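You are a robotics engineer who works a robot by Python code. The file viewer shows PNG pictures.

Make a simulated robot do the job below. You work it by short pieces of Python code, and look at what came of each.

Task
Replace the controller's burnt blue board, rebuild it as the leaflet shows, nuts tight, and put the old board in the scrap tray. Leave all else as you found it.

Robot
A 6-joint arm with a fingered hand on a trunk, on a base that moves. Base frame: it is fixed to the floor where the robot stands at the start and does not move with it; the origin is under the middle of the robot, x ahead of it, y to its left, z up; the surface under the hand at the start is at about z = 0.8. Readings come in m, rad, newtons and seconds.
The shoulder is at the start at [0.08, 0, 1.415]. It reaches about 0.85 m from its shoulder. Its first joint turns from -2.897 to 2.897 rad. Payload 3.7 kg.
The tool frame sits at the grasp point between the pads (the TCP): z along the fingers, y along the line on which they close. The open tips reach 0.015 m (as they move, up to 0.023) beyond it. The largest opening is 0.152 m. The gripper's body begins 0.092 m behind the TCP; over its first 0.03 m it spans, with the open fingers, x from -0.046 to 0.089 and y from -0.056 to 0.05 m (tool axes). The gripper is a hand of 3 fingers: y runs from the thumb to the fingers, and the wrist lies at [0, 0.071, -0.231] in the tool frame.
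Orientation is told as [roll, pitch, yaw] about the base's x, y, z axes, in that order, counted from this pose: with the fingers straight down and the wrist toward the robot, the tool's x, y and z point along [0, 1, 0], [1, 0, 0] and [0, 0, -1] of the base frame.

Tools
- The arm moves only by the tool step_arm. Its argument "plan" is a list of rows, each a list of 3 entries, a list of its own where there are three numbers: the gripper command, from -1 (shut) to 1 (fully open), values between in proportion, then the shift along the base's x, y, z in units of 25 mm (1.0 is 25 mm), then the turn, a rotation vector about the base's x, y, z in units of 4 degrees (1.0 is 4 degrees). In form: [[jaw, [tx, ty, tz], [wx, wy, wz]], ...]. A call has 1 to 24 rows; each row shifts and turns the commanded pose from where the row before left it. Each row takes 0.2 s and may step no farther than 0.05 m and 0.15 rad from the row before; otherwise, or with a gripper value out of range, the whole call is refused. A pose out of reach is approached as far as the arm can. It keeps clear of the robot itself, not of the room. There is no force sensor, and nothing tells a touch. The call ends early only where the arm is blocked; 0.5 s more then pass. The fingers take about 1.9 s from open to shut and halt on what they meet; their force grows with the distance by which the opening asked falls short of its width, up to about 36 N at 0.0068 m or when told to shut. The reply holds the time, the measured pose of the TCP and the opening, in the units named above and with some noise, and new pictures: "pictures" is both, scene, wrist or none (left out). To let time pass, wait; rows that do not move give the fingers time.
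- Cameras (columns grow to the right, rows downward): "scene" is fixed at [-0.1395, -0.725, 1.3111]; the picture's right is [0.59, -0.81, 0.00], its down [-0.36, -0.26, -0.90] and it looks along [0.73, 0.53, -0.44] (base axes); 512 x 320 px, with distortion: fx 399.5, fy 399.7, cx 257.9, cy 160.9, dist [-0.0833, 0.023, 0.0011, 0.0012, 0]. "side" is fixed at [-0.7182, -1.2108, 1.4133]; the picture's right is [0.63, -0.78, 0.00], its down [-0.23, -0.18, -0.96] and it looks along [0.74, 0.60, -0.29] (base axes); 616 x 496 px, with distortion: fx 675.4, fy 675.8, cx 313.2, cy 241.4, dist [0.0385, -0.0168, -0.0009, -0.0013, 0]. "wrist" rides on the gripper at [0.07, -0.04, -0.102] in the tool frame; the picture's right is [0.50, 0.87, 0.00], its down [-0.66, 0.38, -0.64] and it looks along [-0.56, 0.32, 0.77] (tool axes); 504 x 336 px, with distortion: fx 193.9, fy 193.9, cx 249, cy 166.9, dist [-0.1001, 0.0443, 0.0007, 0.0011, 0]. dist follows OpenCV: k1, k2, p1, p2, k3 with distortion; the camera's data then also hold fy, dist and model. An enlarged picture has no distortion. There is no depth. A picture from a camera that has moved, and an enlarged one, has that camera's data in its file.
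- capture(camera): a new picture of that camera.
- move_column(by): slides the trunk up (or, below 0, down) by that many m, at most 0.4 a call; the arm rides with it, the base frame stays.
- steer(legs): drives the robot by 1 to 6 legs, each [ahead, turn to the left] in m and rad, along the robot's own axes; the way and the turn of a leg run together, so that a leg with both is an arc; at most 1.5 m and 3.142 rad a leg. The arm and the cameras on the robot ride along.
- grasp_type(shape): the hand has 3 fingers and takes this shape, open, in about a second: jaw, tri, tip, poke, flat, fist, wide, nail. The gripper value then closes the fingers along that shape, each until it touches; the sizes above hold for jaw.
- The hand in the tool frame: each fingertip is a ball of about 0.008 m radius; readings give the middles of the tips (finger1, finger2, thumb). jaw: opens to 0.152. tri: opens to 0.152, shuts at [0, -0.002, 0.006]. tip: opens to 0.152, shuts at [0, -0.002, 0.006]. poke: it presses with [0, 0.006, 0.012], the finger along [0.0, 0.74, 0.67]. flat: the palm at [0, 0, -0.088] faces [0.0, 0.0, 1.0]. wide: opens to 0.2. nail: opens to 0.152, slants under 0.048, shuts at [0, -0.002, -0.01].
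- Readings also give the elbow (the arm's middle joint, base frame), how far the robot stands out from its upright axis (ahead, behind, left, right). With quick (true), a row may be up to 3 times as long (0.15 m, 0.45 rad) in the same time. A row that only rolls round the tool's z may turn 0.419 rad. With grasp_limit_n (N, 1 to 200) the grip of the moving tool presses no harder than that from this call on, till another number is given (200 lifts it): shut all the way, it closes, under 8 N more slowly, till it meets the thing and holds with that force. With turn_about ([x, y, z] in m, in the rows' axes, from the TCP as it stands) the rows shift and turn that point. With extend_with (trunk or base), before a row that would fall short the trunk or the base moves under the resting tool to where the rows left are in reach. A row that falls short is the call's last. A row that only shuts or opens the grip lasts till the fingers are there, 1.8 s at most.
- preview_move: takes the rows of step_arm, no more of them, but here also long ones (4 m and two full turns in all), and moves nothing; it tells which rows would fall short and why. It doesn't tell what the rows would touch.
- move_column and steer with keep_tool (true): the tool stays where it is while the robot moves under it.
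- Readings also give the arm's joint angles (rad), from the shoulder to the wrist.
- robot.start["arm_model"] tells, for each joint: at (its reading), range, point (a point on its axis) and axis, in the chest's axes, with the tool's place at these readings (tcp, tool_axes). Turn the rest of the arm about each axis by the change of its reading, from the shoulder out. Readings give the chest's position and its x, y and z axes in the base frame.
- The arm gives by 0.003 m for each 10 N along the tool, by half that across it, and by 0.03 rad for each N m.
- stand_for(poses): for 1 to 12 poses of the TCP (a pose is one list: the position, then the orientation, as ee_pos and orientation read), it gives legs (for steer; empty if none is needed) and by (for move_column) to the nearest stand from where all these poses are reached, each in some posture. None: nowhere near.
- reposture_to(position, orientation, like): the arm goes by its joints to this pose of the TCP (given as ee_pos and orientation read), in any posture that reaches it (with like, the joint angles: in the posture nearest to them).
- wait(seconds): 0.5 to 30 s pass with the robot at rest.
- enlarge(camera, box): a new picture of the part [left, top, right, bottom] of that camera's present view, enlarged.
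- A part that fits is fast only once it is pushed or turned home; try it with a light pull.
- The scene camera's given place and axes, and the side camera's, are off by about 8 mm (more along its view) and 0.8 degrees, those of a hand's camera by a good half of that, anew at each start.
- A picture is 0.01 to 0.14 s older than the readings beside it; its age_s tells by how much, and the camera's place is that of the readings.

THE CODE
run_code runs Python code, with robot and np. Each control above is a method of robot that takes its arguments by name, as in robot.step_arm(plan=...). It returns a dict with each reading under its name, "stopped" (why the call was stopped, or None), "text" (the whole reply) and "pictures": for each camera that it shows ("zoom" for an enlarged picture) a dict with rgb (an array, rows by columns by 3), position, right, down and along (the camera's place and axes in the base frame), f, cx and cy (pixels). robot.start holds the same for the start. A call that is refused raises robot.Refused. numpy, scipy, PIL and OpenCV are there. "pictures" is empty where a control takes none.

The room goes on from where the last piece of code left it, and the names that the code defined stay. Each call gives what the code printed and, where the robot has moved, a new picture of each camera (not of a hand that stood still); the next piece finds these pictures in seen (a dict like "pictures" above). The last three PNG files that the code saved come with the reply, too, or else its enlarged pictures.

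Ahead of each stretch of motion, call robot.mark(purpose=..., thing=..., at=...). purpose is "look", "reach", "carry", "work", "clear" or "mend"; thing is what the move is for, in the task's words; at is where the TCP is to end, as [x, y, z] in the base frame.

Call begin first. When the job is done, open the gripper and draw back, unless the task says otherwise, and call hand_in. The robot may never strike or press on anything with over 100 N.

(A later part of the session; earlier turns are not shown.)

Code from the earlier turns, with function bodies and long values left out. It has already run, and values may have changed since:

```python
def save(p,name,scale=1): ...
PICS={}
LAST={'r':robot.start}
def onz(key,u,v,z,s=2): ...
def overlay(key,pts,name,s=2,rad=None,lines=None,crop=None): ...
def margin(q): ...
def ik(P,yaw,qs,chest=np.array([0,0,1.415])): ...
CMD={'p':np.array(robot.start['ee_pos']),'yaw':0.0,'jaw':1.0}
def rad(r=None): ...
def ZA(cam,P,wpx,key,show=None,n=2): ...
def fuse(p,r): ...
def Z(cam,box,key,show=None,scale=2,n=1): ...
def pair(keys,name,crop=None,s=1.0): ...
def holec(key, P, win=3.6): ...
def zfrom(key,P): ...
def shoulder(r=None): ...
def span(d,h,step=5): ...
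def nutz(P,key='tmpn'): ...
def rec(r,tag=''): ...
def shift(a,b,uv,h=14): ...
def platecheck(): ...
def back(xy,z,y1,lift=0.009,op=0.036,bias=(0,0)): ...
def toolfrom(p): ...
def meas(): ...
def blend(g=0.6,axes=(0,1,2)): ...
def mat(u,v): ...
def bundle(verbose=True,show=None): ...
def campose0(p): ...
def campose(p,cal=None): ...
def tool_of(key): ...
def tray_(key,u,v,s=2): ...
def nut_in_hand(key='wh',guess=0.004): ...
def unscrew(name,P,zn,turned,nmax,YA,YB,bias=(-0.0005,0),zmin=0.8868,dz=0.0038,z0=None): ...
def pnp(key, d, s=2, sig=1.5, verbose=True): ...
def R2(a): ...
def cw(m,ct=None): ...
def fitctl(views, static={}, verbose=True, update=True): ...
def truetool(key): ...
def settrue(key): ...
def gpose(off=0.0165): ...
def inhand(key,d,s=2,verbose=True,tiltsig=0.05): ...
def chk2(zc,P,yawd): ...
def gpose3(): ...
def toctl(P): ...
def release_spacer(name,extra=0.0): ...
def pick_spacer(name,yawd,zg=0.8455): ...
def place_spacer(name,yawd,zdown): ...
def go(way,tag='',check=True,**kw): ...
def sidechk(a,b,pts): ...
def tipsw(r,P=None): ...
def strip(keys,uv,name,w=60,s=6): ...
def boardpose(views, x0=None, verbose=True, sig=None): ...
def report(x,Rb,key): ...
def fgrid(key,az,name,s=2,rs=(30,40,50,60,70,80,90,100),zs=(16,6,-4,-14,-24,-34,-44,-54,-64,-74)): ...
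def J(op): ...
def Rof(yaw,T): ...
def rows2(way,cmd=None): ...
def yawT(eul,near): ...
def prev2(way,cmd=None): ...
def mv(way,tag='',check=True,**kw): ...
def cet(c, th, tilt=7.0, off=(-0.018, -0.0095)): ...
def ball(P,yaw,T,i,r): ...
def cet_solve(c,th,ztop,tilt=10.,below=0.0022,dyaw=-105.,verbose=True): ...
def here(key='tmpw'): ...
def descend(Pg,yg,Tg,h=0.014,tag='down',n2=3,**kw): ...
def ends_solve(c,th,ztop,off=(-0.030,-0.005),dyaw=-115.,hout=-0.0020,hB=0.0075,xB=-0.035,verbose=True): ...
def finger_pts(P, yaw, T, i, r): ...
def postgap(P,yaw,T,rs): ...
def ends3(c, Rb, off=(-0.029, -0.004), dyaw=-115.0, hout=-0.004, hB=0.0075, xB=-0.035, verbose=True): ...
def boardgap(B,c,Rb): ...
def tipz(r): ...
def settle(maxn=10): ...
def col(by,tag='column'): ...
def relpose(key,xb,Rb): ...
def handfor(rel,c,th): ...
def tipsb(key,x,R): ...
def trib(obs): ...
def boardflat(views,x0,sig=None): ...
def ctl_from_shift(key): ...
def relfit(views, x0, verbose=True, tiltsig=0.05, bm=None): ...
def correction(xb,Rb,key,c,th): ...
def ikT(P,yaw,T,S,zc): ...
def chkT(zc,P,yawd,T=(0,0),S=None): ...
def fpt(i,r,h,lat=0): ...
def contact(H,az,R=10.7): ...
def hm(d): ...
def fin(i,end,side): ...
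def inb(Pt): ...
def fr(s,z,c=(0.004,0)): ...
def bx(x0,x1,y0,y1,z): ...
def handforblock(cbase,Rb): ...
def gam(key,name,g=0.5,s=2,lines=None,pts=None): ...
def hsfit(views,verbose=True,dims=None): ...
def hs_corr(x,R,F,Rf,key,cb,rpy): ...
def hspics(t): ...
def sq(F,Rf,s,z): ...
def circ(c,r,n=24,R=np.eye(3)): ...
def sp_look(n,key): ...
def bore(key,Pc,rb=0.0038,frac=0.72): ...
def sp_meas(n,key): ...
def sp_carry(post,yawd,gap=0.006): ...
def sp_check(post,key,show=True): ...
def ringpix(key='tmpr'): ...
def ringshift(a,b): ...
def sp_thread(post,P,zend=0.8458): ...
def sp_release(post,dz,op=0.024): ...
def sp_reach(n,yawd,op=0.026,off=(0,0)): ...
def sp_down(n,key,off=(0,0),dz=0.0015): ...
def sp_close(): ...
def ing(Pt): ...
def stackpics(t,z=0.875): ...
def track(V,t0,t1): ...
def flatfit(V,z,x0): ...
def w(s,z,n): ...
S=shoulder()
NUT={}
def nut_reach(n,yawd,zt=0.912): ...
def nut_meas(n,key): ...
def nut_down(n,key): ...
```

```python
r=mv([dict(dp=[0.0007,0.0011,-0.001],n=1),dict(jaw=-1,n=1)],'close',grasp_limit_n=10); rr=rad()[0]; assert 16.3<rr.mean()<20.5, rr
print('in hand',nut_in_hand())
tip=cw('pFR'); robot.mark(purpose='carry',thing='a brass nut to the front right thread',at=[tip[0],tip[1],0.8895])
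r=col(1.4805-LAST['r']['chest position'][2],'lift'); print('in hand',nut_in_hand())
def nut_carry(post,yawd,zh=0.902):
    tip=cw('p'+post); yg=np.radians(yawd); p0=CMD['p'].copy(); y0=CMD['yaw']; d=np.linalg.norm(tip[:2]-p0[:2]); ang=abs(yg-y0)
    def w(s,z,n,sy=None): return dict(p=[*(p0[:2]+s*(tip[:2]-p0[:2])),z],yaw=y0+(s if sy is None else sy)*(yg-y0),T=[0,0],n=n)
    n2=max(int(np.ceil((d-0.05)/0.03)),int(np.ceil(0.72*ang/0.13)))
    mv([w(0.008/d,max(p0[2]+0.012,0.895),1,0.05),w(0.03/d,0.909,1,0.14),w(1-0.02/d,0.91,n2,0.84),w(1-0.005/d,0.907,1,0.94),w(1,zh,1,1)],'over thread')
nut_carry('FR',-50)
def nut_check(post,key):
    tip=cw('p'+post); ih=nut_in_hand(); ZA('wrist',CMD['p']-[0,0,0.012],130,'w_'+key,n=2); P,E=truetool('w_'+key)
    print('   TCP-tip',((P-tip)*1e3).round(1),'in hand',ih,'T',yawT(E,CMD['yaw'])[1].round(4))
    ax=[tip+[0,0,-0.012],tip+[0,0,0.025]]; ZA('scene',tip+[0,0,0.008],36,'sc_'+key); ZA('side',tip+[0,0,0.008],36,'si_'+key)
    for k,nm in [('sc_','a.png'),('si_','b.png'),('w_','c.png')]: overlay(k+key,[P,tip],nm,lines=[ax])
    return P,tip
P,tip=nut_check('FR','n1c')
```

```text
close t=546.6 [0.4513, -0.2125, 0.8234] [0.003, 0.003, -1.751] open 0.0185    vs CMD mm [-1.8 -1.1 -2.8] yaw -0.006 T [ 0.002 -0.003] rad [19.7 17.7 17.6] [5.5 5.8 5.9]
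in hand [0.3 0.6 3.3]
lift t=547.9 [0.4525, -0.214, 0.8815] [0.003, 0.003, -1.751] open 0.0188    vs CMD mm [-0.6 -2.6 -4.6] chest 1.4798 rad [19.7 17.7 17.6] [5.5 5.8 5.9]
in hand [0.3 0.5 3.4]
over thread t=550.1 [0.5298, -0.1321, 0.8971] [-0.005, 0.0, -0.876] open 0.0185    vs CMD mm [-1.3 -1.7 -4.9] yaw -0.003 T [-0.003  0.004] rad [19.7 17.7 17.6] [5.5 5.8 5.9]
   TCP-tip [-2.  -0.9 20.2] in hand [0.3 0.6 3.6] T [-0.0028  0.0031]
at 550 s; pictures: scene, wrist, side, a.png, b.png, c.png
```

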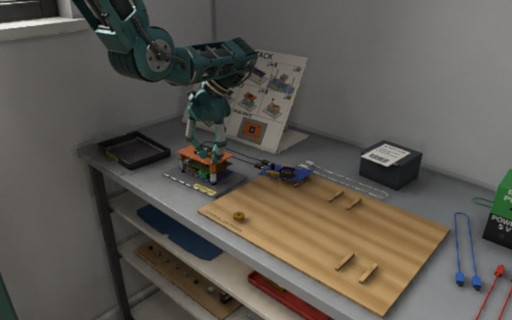

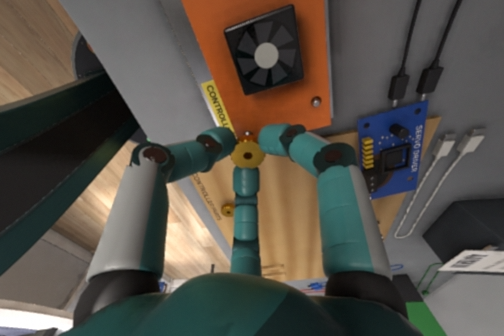

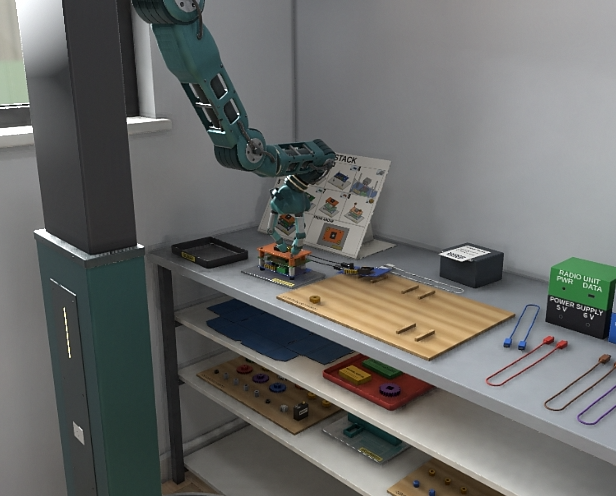

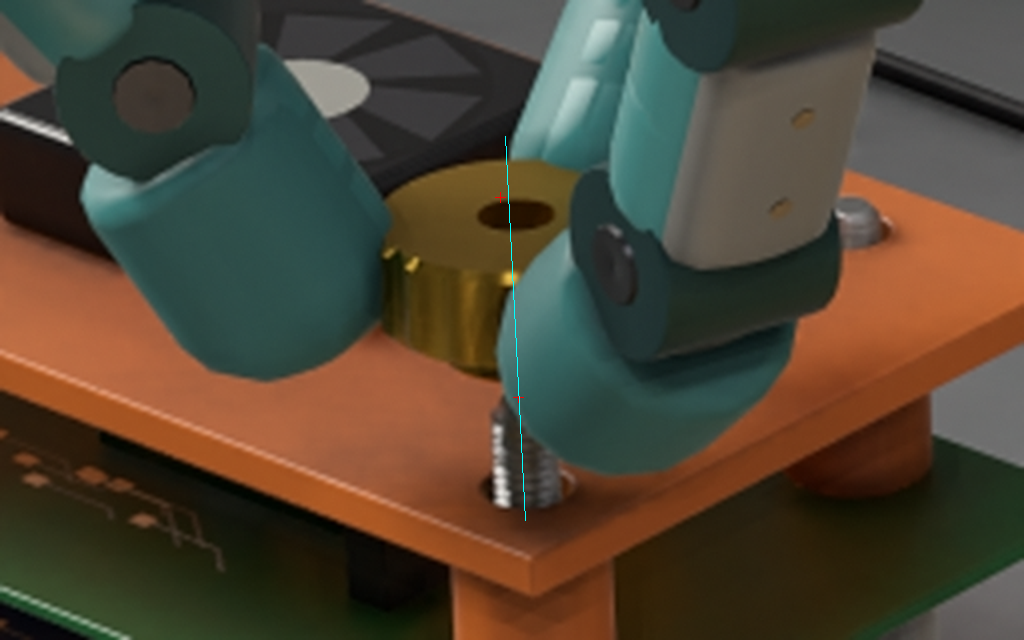

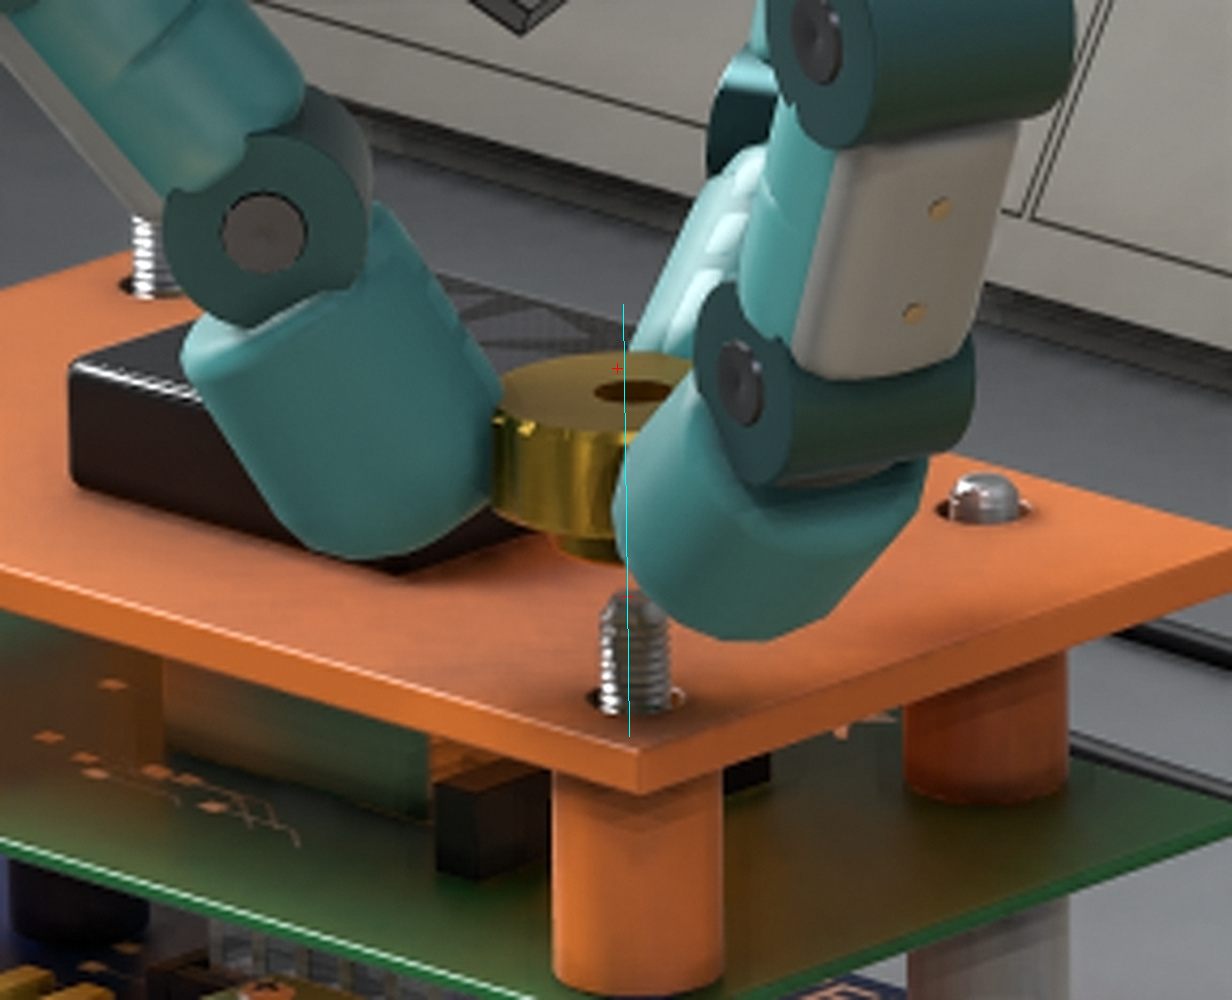

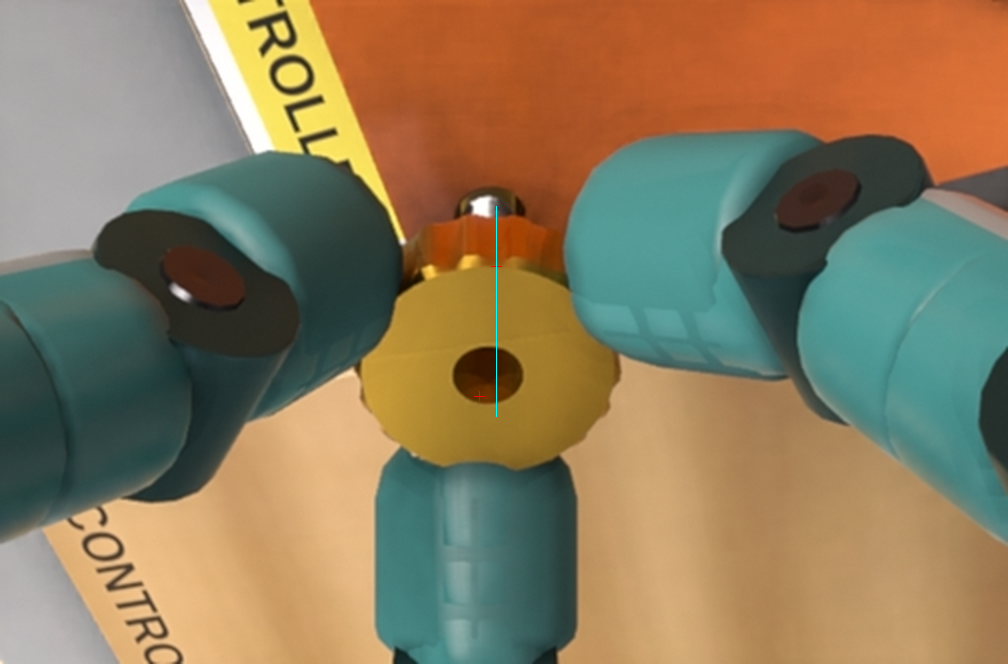

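```python
AXIS={'FR':cw('pFR')[:2]+[0.0001,-0.0006],'BL':cw('pBL')[:2]+[0.0002,-0.0002]}
def nz(post,zguess,key='tmpn'):
    P0=np.r_[AXIS[post],zguess]; ZA('side',P0,50,key,n=3); return zfrom(key,P0)
print(nz('FR',0.896))
r=col(-0.0107,'onto thread')
P,tip=nut_check('FR','n1d'); print(nz('FR',0.886))
```

```text
(np.float64(0.8952060041797227), np.float64(0.00012572328242721289))
onto thread t=551.0 [0.5292, -0.1322, 0.888] [0.001, 0.0, -0.873] open 0.019    vs CMD mm [-1.9 -1.8 -3.3] chest 1.4698 rad [19.7 17.  17.6] [5.5 6.9 5.9]
   TCP-tip [-2.3 -1.4 10.9] in hand [0.4 0.6 3.2] T [-0.0005 -0.0006]
(np.float64(0.8859720776115756), np.float64(3.7548385410116324e-05))
at 551 s; pictures: scene, wrist, side, a.png, b.png, c.png
```

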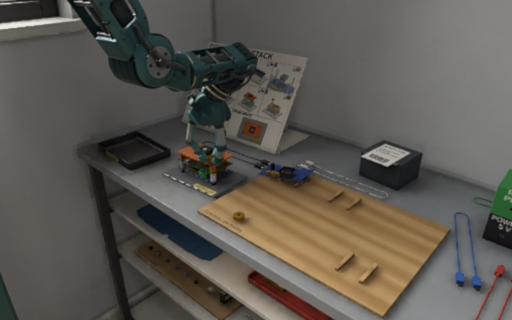

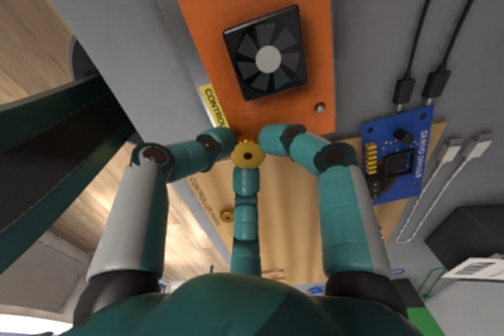

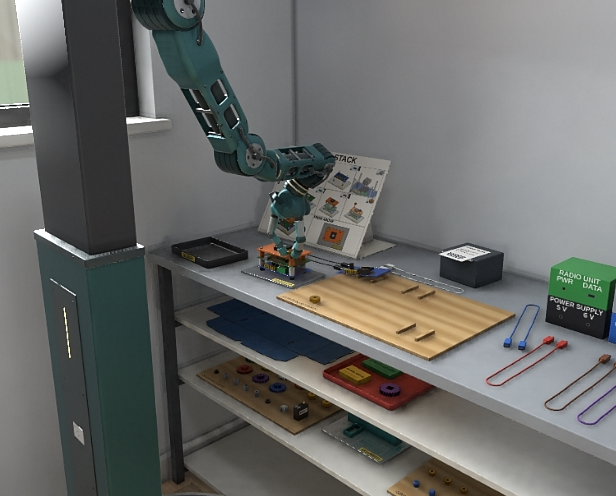

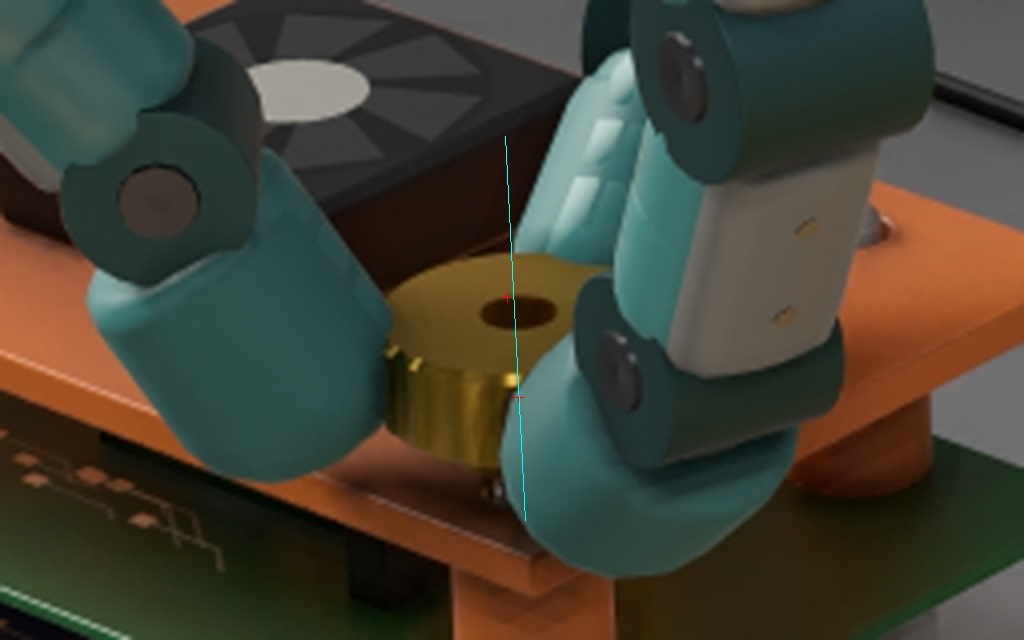

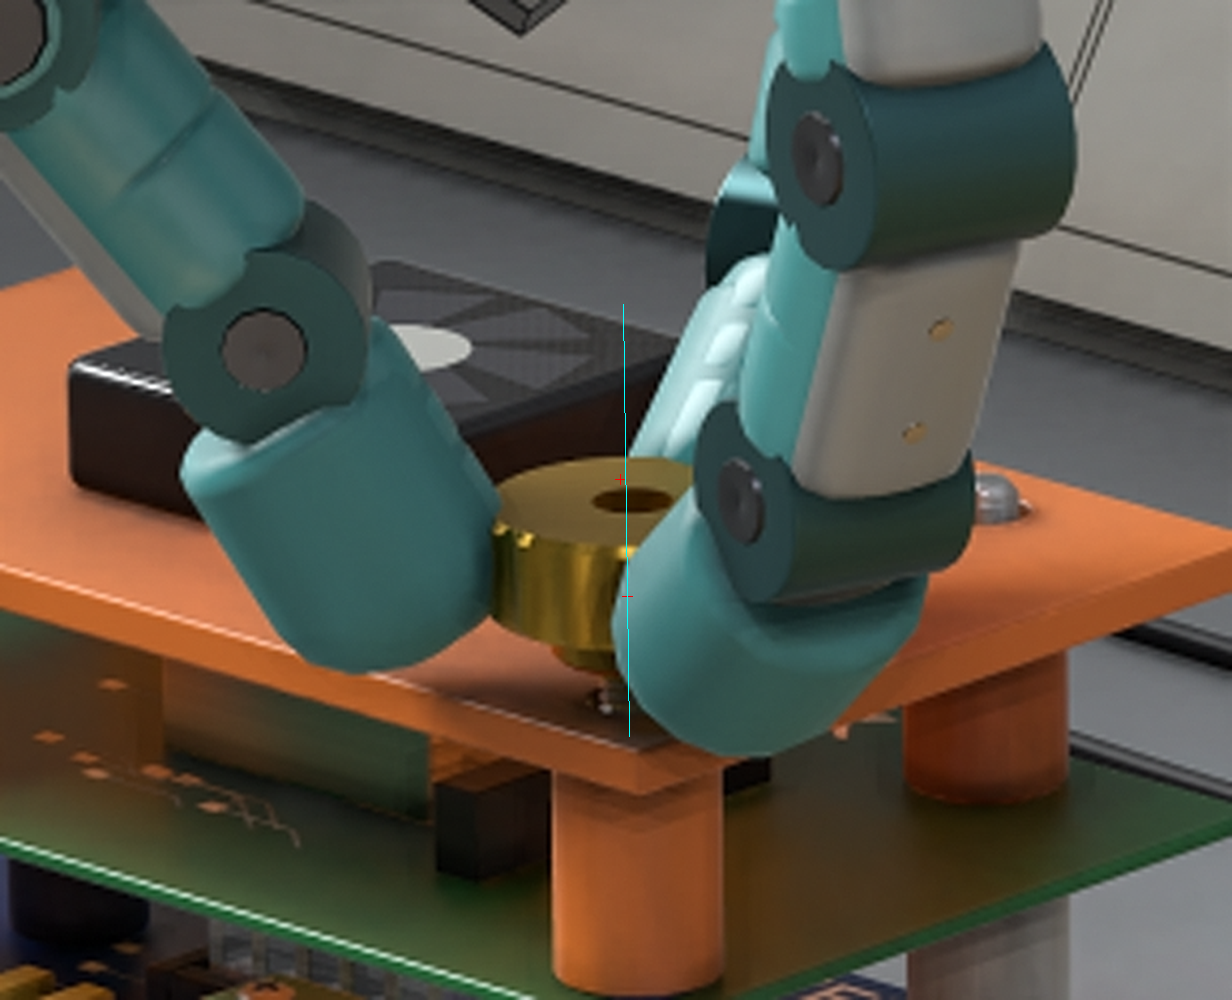

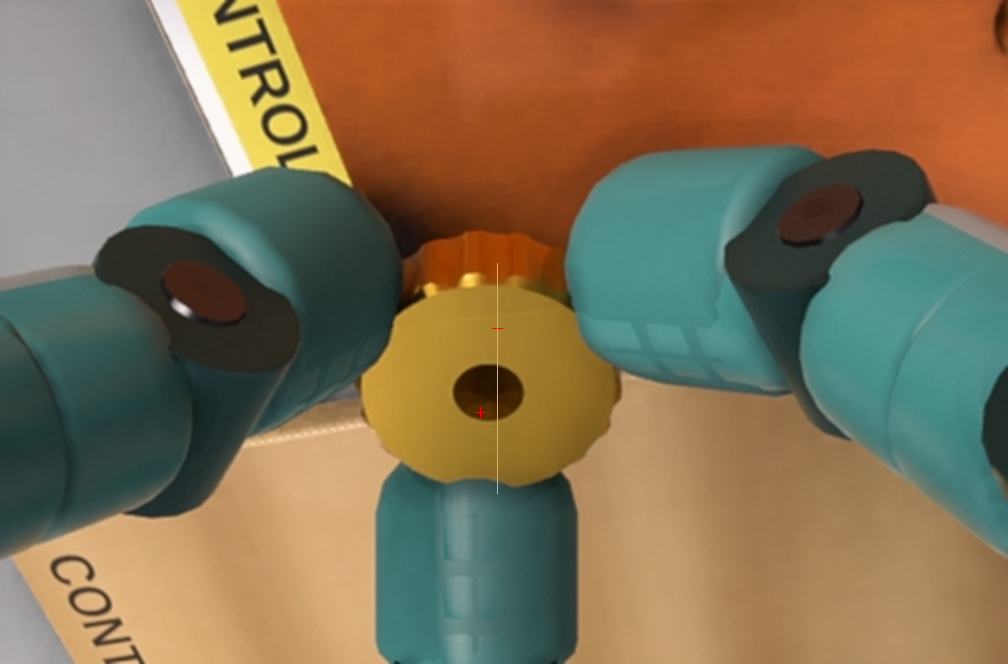

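```python
robot.mark(purpose='work',thing='screw the front right nut down',at=[*AXIS['FR'],0.886])
YLO=np.radians(-166)
r=mv([dict(p=[AXIS['FR'][0]+0.0004,AXIS['FR'][1]+0.0006,CMD['p'][2]-0.0003],yaw=YLO,w=0.15,ease=True)],'stroke')
print(nz('FR',0.8857),nut_in_hand()); P,y,T=here(); print(((P-np.r_[AXIS['FR'],0.8857])*1e3).round(1))
save(PICS['tmpn'],'b.png',2); save(PICS['wh'],'c.png',2)
for yd in [-34,-38,-42,-46]:
    prev2([dict(z=0.889,yaw=np.radians(yd),w=0.4)])
```

```text
stroke t=554.5 [0.5305, -0.1309, 0.8882] [-0.002, 0.006, -2.895] open 0.0196    vs CMD mm [-1.1 -0.5 -2.8] yaw 0.002 T [ 0.003 -0.005] rad [18.6 18.  17.6] [6.7 6.3 5.9]
(np.float64(0.8856828954055793), np.float64(4.791292630052379e-06)) [0.1 0.2 3.2]
[-0.8  0.   2.7]
6 would fall short: row 6 (row 6: joint 5 at its end (1 is at the shoulder); short by 0.001 m and 0.122 rad; no clear posture reaches the last pose from here; it does with the base 0.45 m ahead and 0.0 to the left; it does with the tool turned by [0.052, -0.262, 0.0] rad about the base axes; with extend_with the robot looks for a place from which the rows are in reach)
fingertips at the last pose, as now bent (base frame): [[0.545, -0.124, 0.88], [0.527, -0.15, 0.88], [0.515, -0.122, 0.88]]
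6 would fall short: row 6 (row 6: joint 5 at its end (1 is at the shoulder); short by 0.001 m and 0.07 rad; no clear posture reaches the last pose from here; it does with the base 0.45 m ahead and 0.0 to the left; it does with the tool turned by [0.209, -0.157, 0.0] rad about the base axes; with extend_with the robot looks for a place from which the rows are in reach)
fingertips at the last pose, as now bent (base frame): [[0.546, -0.125, 0.88], [0.526, -0.15, 0.88], [0.515, -0.121, 0.88]]
6 every row is in reach
fingertips at the last pose, as now bent (base frame): [[0.546, -0.126, 0.88], [0.525, -0.15, 0.88], [0.516, -0.121, 0.88]]
6 every row is in reach
fingertips at the last pose, as now bent (base frame): [[0.547, -0.127, 0.88], [0.524, -0.149, 0.88], [0.517, -0.12, 0.88]]
at 554 s; pictures: scene, wrist, side, b.png, c.png
```

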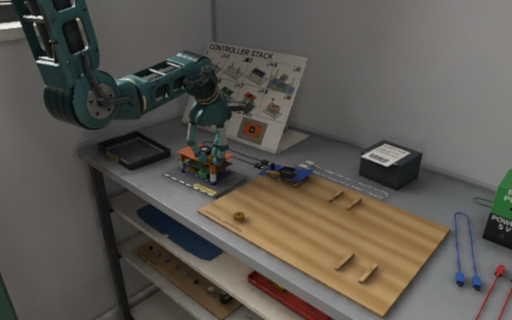

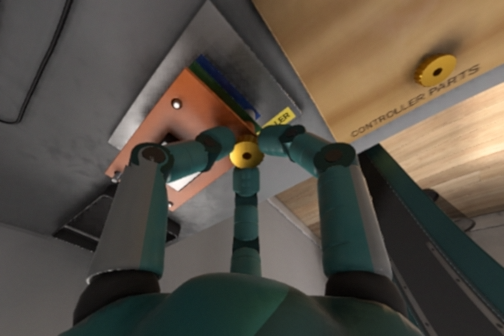

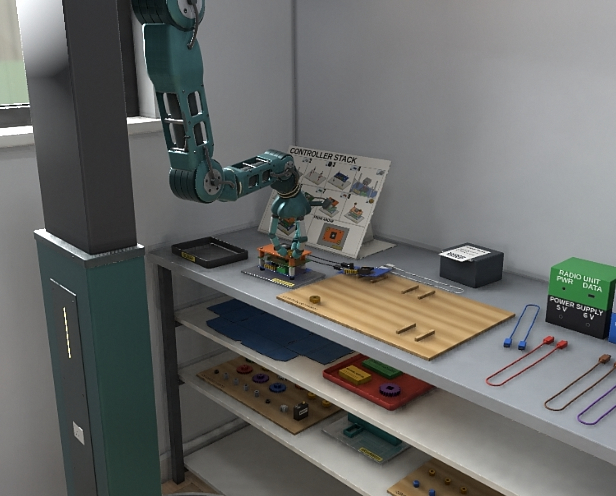

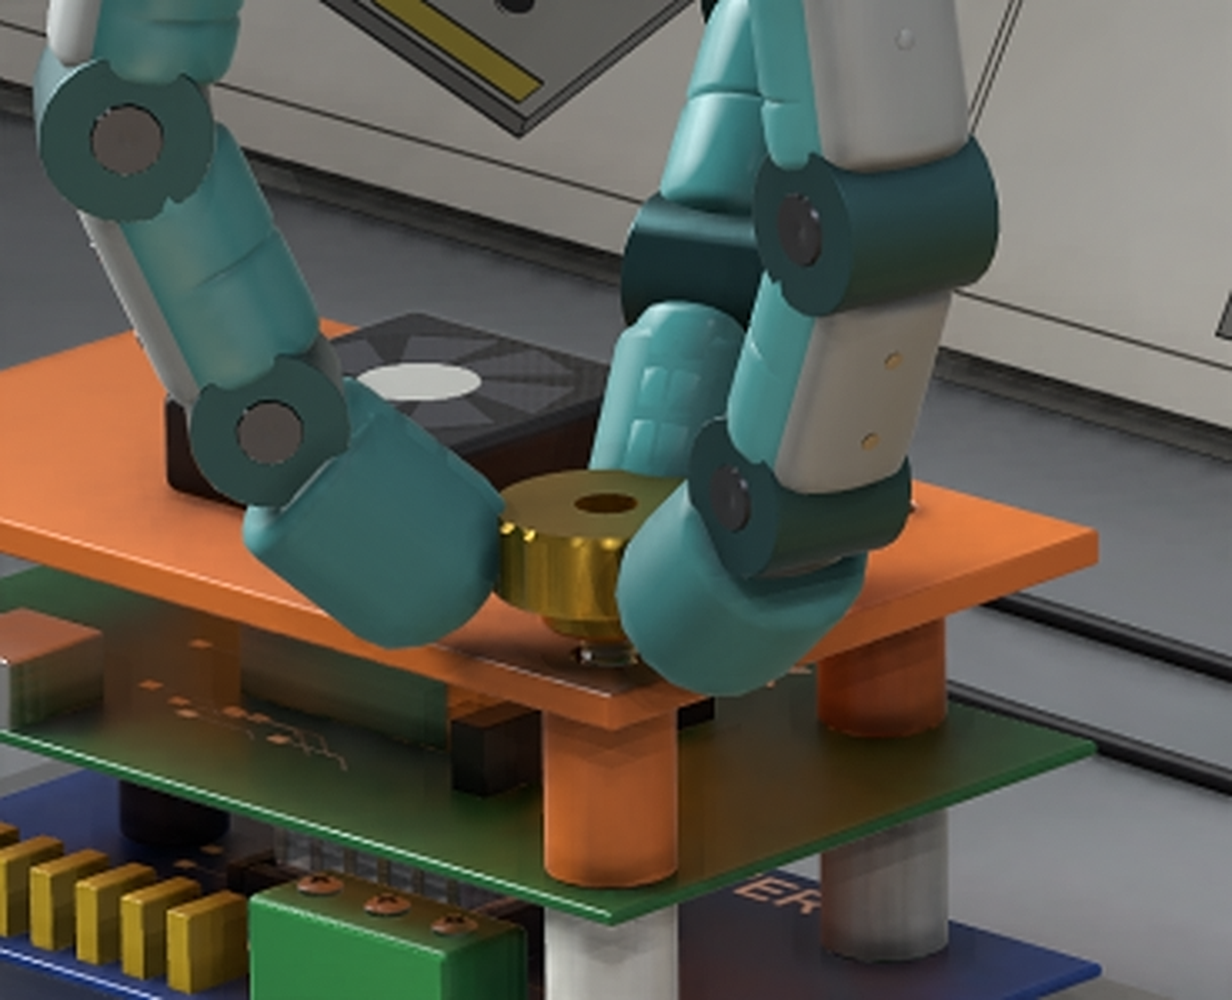

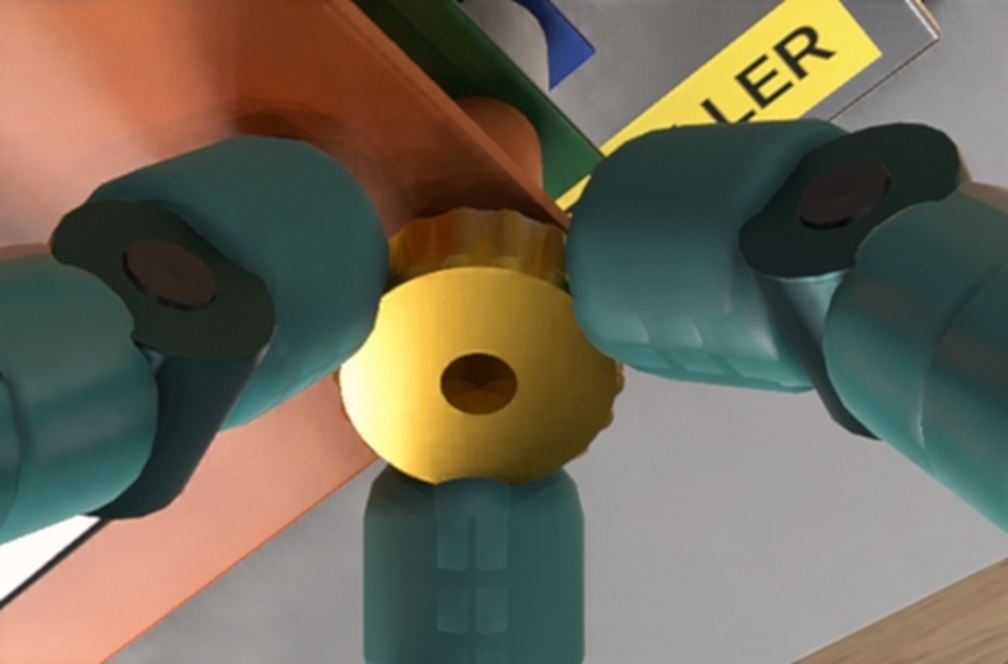

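```python
SCR={'FR':dict(z=0.88568,turned=116,e=np.array([-0.0012,-0.0008,-0.0025]),YA=np.radians(-44),YB=np.radians(-166))}
def regrip(post,ya,force=12,zmin=0.8867,op=0.034):
    s=SCR[post]; xy=AXIS[post]-s['e'][:2]; zg=max(s['z']+0.0032,zmin); zc=zg-s['e'][2]; zl=0.8985; xm=AXIS[post]+[0.0004,0.0006]
    way=[dict(jaw=J(op),n=1),dict(p=[*xm,zl],dyaw=0.13,n=1),dict(yaw=ya-0.17,w=0.40),dict(p=[*xy,zc+0.003],yaw=ya-0.04,n=1),dict(z=zc,yaw=ya,n=1),dict(jaw=-1,n=1)]
    mv(way,'regrip',grasp_limit_n=force); P,y,T=here(); e=P-CMD['p']; s['e'][2]=0.5*s['e'][2]+0.5*e[2]
    ih=nut_in_hand(); print('     TCP z %.4f'%P[2],'e',(e*1e3).round(1),'in hand',ih); return P,ih
def stroke(post,yb,w=0.15):
    s=SCR[post]; d=CMD['yaw']-yb; xm=AXIS[post]+[0.0006,0.0006]
    zc=CMD['p'][2]-(d/2/np.pi*0.001 if s['z']>0.884 else 0)
    mv([dict(p=[*xm,zc],yaw=yb,w=w,ease=True)],'stroke')
    z1,l=nz(post,s['z']-0.0003); s['turned']+=round(np.degrees(d)); drop=s['z']-z1; s['z']=z1
    print('  == turned',s['turned'],'nut top %.2f drop %.2f (exp %.2f) lat %.2f'%(z1*1e3,drop*1e3,d/2/np.pi,l*1e3),nut_in_hand()); return drop,d/2/np.pi*1e-3
def screw(post,nmax,zstop=0.8823):
    s=SCR[post]
    for k in range(nmax):
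        if s['z']<zstop: break
        P,ih=regrip(post,s['YA'])
        if rad()[0].mean()<16.5 or ih[2]>5.6: print('check grip'); break
        drop,ex=stroke(post,s['YB'])
        if abs(drop-ex)>0.00013 or rad()[0].mean()<16.5: print('check'); break
screw('FR',3)
Z('side',[235,222,338,305],'si_c13',show='b.png'); ctl_from_shift('si_c13')
```

```text
regrip t=558.8 [0.5306, -0.1319, 0.8884] [0.003, 0.001, -0.77] open 0.0206    vs CMD mm [-1.8 -1.7 -3. ] yaw -0.002 T [ 0.003 -0.001] rad [18.6 18.  17.9] [6.7 5.7 5.8]
     TCP z 0.8884 e [-2.6 -1.6 -3. ] in hand [-0.1 -0.2  4.2]
stroke t=562.5 [0.5296, -0.1308, 0.8873] [-0.001, 0.001, -2.899] open 0.0214    vs CMD mm [-2.2 -0.4 -3.7] yaw -0.002 T [ 0.001 -0.001] rad [18.6 18.  17.8] [6.7 5.7 5.4]
  == turned 238 nut top 885.27 drop 0.41 (exp 0.34) lat -0.04 [-0.2 -0.4  3.4]
regrip t=566.6 [0.5297, -0.131, 0.8871] [0.003, 0.004, -0.771] open 0.0214    vs CMD mm [-2.7 -0.8 -4.1] yaw -0.003 T [0.005 0.001] rad [18.6 18.2 17.8] [6.7 6.  5.4]
     TCP z 0.8872 e [-2.7 -0.4 -4. ] in hand [-0.2 -0.3  3.1]
stroke t=570.5 [0.5301, -0.1308, 0.887] [-0.001, 0.001, -2.903] open 0.0212    vs CMD mm [-1.7 -0.4 -3.9] yaw -0.006 T [ 0.001 -0.001] rad [18.6 16.7 17.8] [6.7 5.8 5.4]
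  == turned 360 nut top 884.92 drop 0.34 (exp 0.34) lat -0.02 [-0.1 -0.2  3.1]
regrip t=574.9 [0.531, -0.1317, 0.8889] [0.002, 0.001, -0.768] open 0.0194    vs CMD mm [-1.4 -1.5 -2.6] yaw -0.000 T [ 0.002 -0.001] rad [17.5 18.8 18.2] [5.6 6.1 5.4]
     TCP z 0.8890 e [-1.9 -1.3 -2.5] in hand [-0.5 -0.9  3.5]
stroke t=578.5 [0.5311, -0.1322, 0.8888] [-0.002, 0.001, -2.899] open 0.0197    vs CMD mm [-0.7 -1.8 -2.4] yaw -0.002 T [ 0.002 -0.   ] rad [17.5 18.8 17.1] [5.6 6.1 5.9]
  == turned 482 nut top 884.58 drop 0.34 (exp 0.34) lat -0.02 [-0.  -0.   3.4]
shift mm [ 0.56 -0.28] deg 0.28 res [ 0.05  0.23 -0.11 -0.11  0.07 -0.1 ]
at 578 s; pictures: scene, wrist, side, b.png
```

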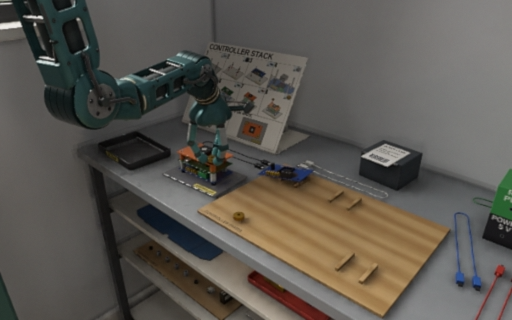

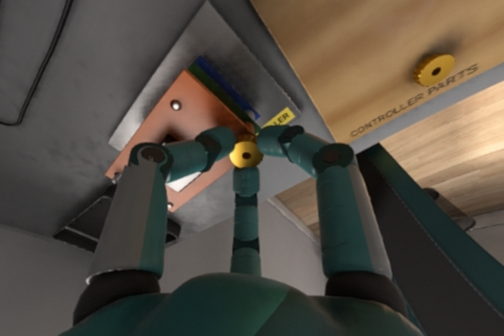

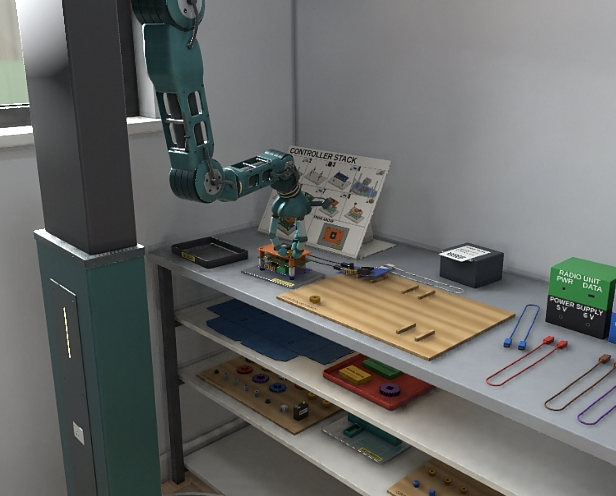

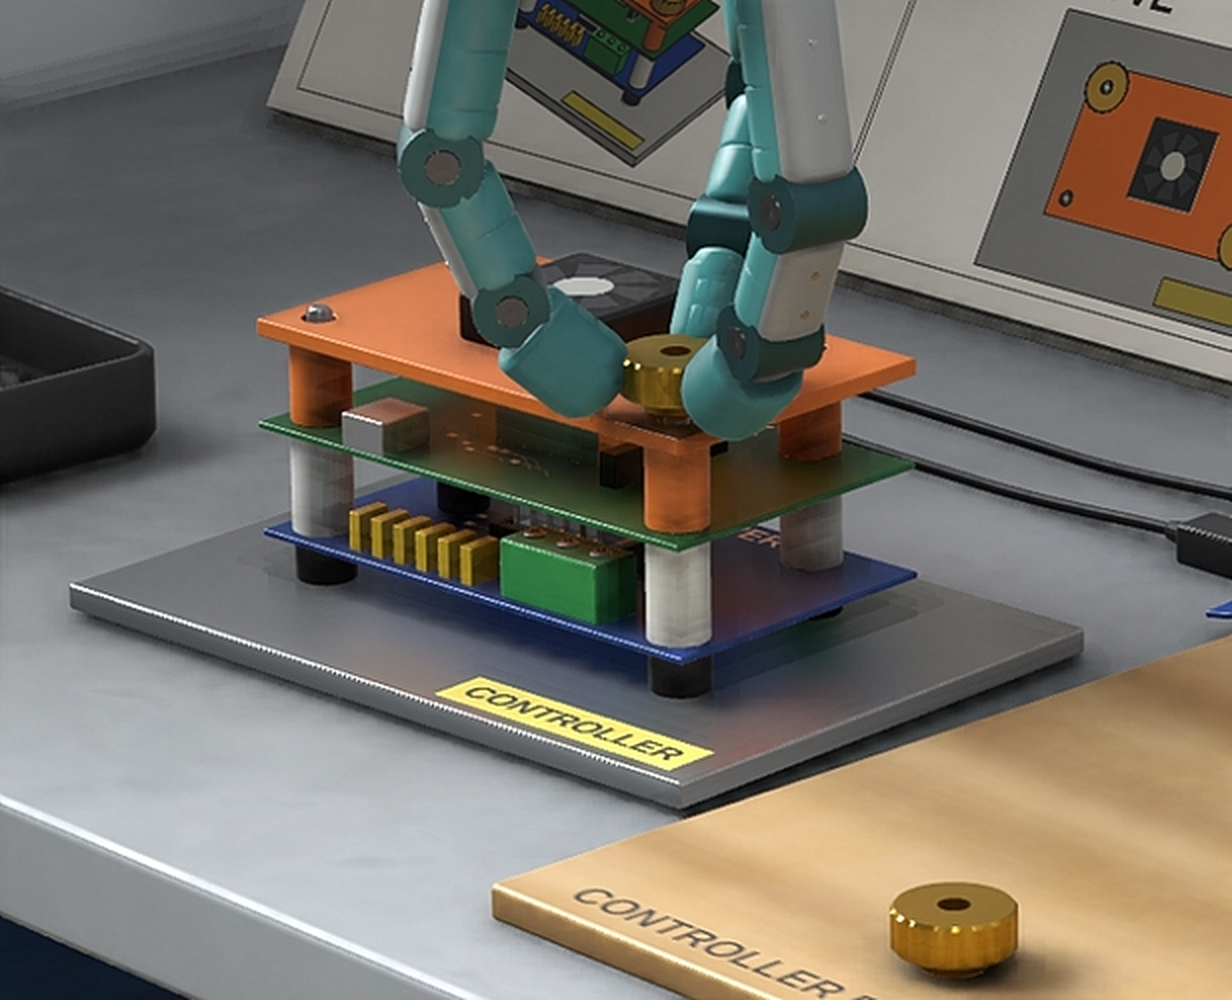

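```python
screw('FR',7,zstop=0.88235)
Z('side',[235,222,338,305],'si_c14'); ctl_from_shift('si_c14'); save(PICS['tmpn'],'b.png',2); save(PICS['wh'],'c.png',2)
```

```text
regrip t=582.5 [0.531, -0.1318, 0.8888] [-0.001, 0.001, -0.767] open 0.0208    vs CMD mm [-1.4 -1.6 -1.9] yaw 0.001 T [-0.     0.001] rad [17.5 18.8 17.7] [5.6 6.1 6.8]
     TCP z 0.8889 e [-1.8 -0.9 -1.8] in hand [-0.5 -1.   3.9]
stroke t=586.2 [0.5313, -0.1318, 0.8875] [-0.002, 0.002, -2.895] open 0.0207    vs CMD mm [-0.5 -1.4 -2.9] yaw 0.002 T [ 0.002 -0.001] rad [17.5 18.5 16.8] [5.6 5.  5.3]
  == turned 604 nut top 884.24 drop 0.33 (exp 0.34) lat -0.03 [0.  0.1 2.8]
regrip t=590.3 [0.5318, -0.13, 0.8883] [-0.001, 0.0, -0.768] open 0.0229    vs CMD mm [-0.6  0.2 -1.5] yaw -0.000 T [-0.001  0.001] rad [16.1 19.2 18.3] [5.6 5.9 5.5]
     TCP z 0.8882 e [-0.   0.2 -1.6] in hand [-0.9 -1.7  2.3]
stroke t=594.0 [0.5313, -0.1336, 0.8886] [-0.004, 0.006, -2.894] open 0.0213    vs CMD mm [-0.5 -3.2 -0.9] yaw 0.003 T [ 0.005 -0.005] rad [17. 19. 19.] [6.1 6.3 5.5]
  == turned 726 nut top 883.91 drop 0.33 (exp 0.34) lat -0.03 [-0.4 -0.7  2.4]
regrip t=598.0 [0.5324, -0.1319, 0.8868] [0.002, 0.002, -0.77] open 0.0218    vs CMD mm [ 0.  -1.7 -2.3] yaw -0.002 T [0.003 0.   ] rad [17.6 19.9 21.2] [7.  7.4 6.2]
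     TCP z 0.8870 e [-0.3 -1.  -2.1] in hand [-0.8 -1.4  1.6]
stroke t=602.0 [0.5315, -0.1321, 0.8857] [-0.003, 0.003, -2.898] open 0.0218    vs CMD mm [-0.3 -1.7 -3.4] yaw -0.001 T [ 0.004 -0.002] rad [17.3 18.1 17. ] [6.1 5.4 4.9]
  == turned 848 nut top 883.58 drop 0.33 (exp 0.34) lat -0.04 [-0.2 -0.3  1.9]
regrip t=606.1 [0.5337, -0.1296, 0.8863] [-0.002, 0.002, -0.768] open 0.0261    vs CMD mm [ 1.3  0.6 -2.5] yaw -0.000 T [-0.     0.003] rad [17.1 22.1 22. ] [5.9 5.8 5.7]
     TCP z 0.8870 e [ 1.4  0.5 -1.9] in hand [-1.7 -3.5  1.1]
stroke t=610.1 [0.5308, -0.1338, 0.8858] [0.004, -0.003, -2.895] open 0.025    vs CMD mm [-1.  -3.4 -3. ] yaw 0.002 T [-0.005  0.002] rad [15.9 20.3 19.3] [5.6 4.6 5.6]
  == turned 970 nut top 883.36 drop 0.22 (exp 0.34) lat -0.06 [-0.9 -1.7  1.1]
regrip t=614.2 [0.5349, -0.1311, 0.8875] [-0.003, 0.005, -0.764] open 0.0224    vs CMD mm [ 2.5 -0.9 -1.2] yaw 0.004 T [0.001 0.006] rad [15.2 20.4 19.7] [6.5 6.3 5.6]
     TCP z 0.8873 e [ 2.1  0.  -1.4] in hand [-1.4 -2.8  1.9]
stroke t=618.1 [0.5321, -0.1326, 0.8868] [-0.001, -0.001, -2.895] open 0.0215    vs CMD mm [ 0.3 -2.2 -1.9] yaw 0.002 T [0.001 0.001] rad [16.  19.4 18.3] [5.9 5.9 4.6]
  == turned 1092 nut top 883.03 drop 0.33 (exp 0.34) lat -0.07 [-0.4 -0.7  1.9]
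regrip t=622.2 [0.5356, -0.129, 0.8873] [0.003, 0.003, -0.769] open 0.0233    vs CMD mm [ 3.2  1.2 -1.1] yaw -0.001 T [0.004 0.   ] rad [15.9 23.  21.5] [6.2 5.6 6.9]
     TCP z 0.8866 e [ 2.8  1.5 -1.8] in hand [-1.9 -3.8  0.4]
stroke t=626.1 [0.5315, -0.1336, 0.8871] [-0.003, -0.006, -2.895] open 0.023    vs CMD mm [-0.3 -3.2 -1.3] yaw 0.002 T [0.001 0.007] rad [15.3 21.3 18.5] [6.4 5.4 4.6]
  == turned 1214 nut top 882.83 drop 0.20 (exp 0.34) lat -0.87 [-0.9 -1.8 -0.3]
check
shift mm [0.79 0.86] deg 0.05 res [ 0.14  0.08  0.04 -0.06 -0.18  0.04]
at 626 s; pictures: scene, wrist, side, b.png, c.png
```

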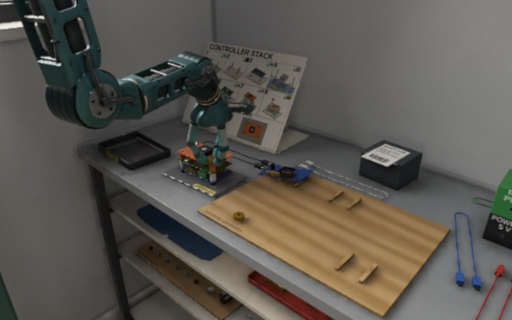

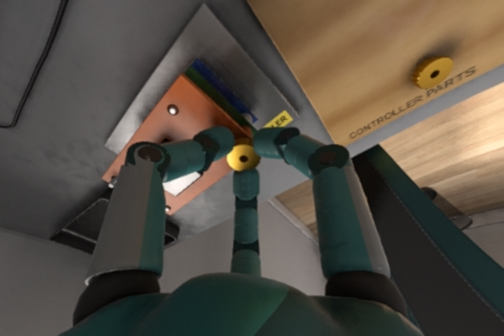

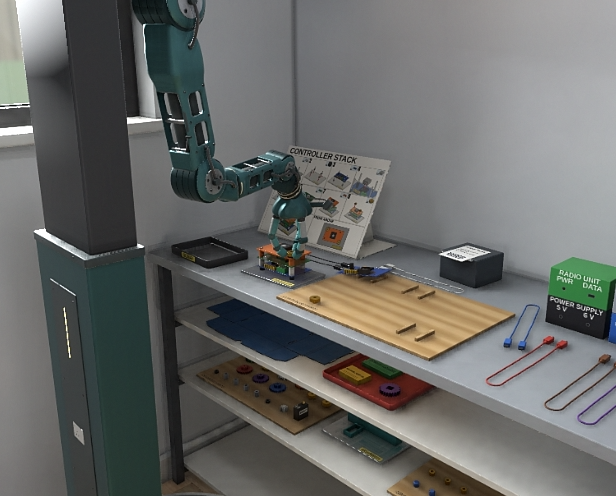

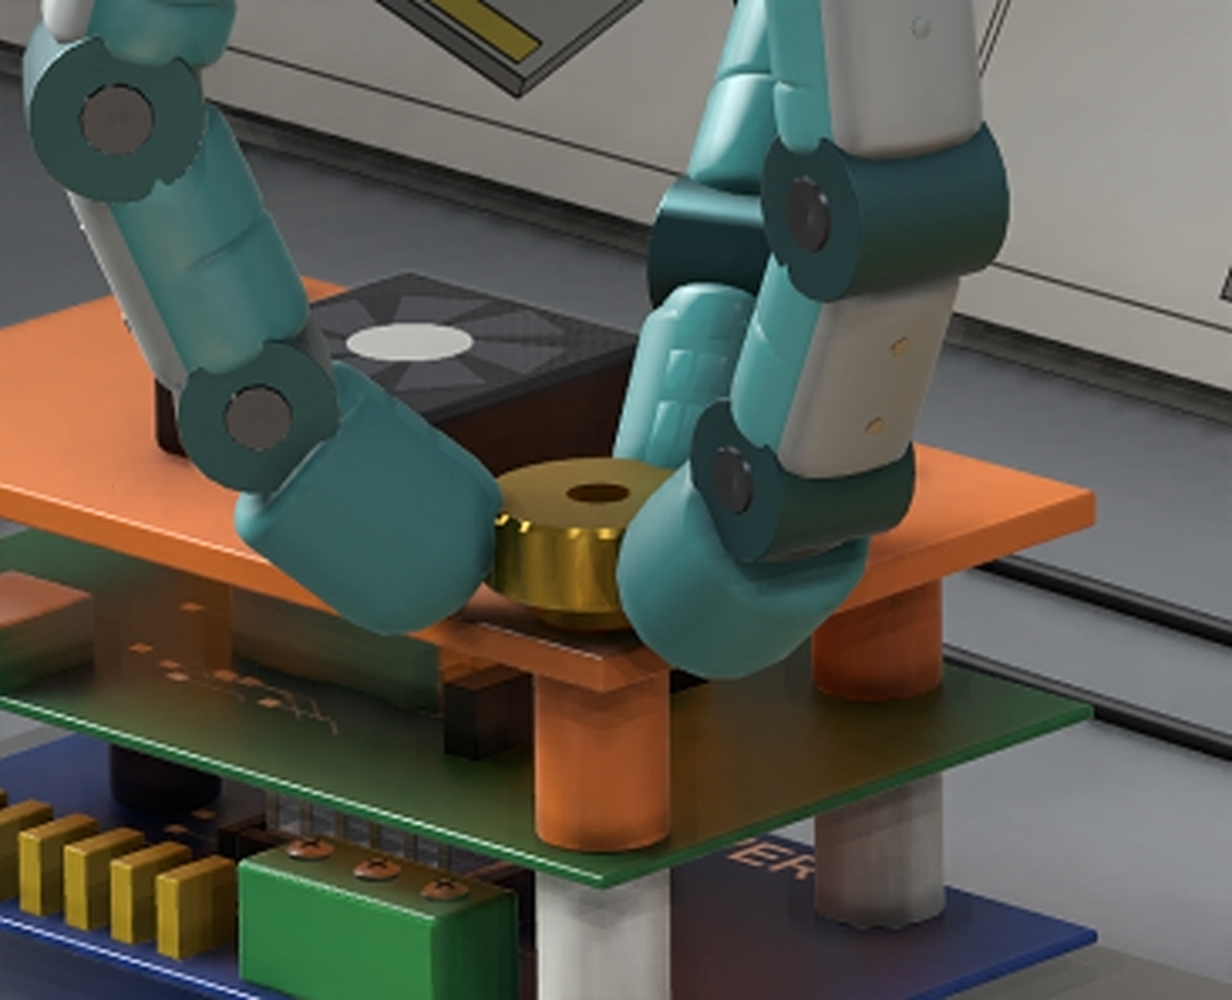

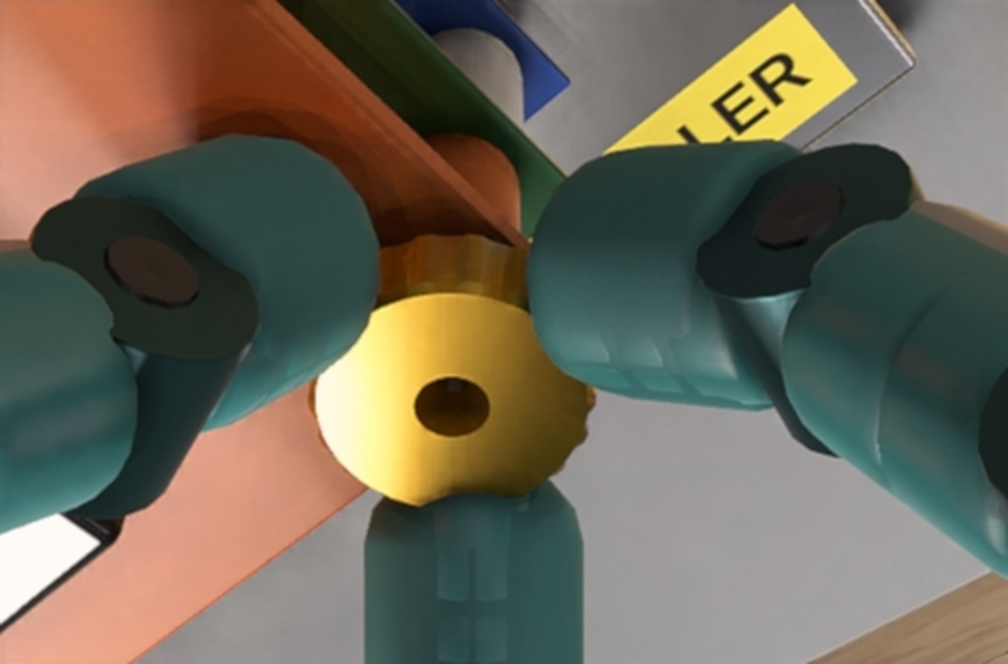

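```python
AXIS={'FR':cw('pFR')[:2]+[0.0001,-0.0006],'BL':cw('pBL')[:2]+[0.0002,-0.0002]}; print(AXIS, nz('FR',0.8828))
def regrip_open(post,ya,zmin=0.8869,op=0.034):
    s=SCR[post]; xy=AXIS[post]-s['e'][:2]; zg=max(s['z']+0.0032,zmin); zc=zg-s['e'][2]; zl=0.8962-s['e'][2]; xm=AXIS[post]-0.5*s['e'][:2]
    way=[dict(jaw=J(op),n=1),dict(p=[*xm,zl],dyaw=0.13,n=1),dict(yaw=ya-0.17,w=0.40),dict(p=[*xy,zc+0.003],yaw=ya-0.04,n=1),dict(z=zc,yaw=ya,n=1)]
    mv(way,'back'); P,y,T=here(); e=P-CMD['p']; s['e']=0.4*s['e']+0.6*e
    Z('wrist',[190,110,310,190],'wh',n=2); top=np.r_[AXIS[post],s['z']]; Q=onz('wh',*holec('wh',top)[0],s['z'],1); Pw,_=truetool('wh')
    print('     TCP z %.4f'%P[2],'e',(e*1e3).round(1),'TCP-axis',((P-top)*1e3).round(1),'TCP-nut (wrist)',((Pw-Q)*1e3).round(1)); return P,(P-top+Pw-Q)/2,zg
SCR['FR']['z']=nz('FR',0.8828)[0]; SCR['FR']['e']=np.array([0.0005,-0.0003,-0.0017])
P,d,zg=regrip_open('FR',np.radians(-44))
save(PICS['wh'],'c.png',2); ZA('side',np.r_[AXIS['FR'],0.882],50,'si_n2',show='b.png'); ZA('scene',np.r_[AXIS['FR'],0.882],44,'sc_n2',show='a.png')
```

```text
{'FR': array([ 0.5312, -0.1297]), 'BL': array([ 0.5939, -0.0229])} (np.float64(0.8826309590850869), np.float64(0.00010945217802741247))
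back t=629.1 [0.5321, -0.1296, 0.8868] [0.001, -0.001, -0.764] open 0.0335    vs CMD mm [ 1.4 -0.2 -1.8] yaw 0.004 T [ 0.    -0.001] rad [24.1 24.9 24.7] [5.9 5.8 6. ]
     TCP z 0.8874 e [ 2.   0.3 -1.2] TCP-axis [1.5 0.6 4.8] TCP-nut (wrist) [3.5 0.9 4.8]
at 629 s; pictures: scene, wrist, side, c.png, b.png, a.png
```

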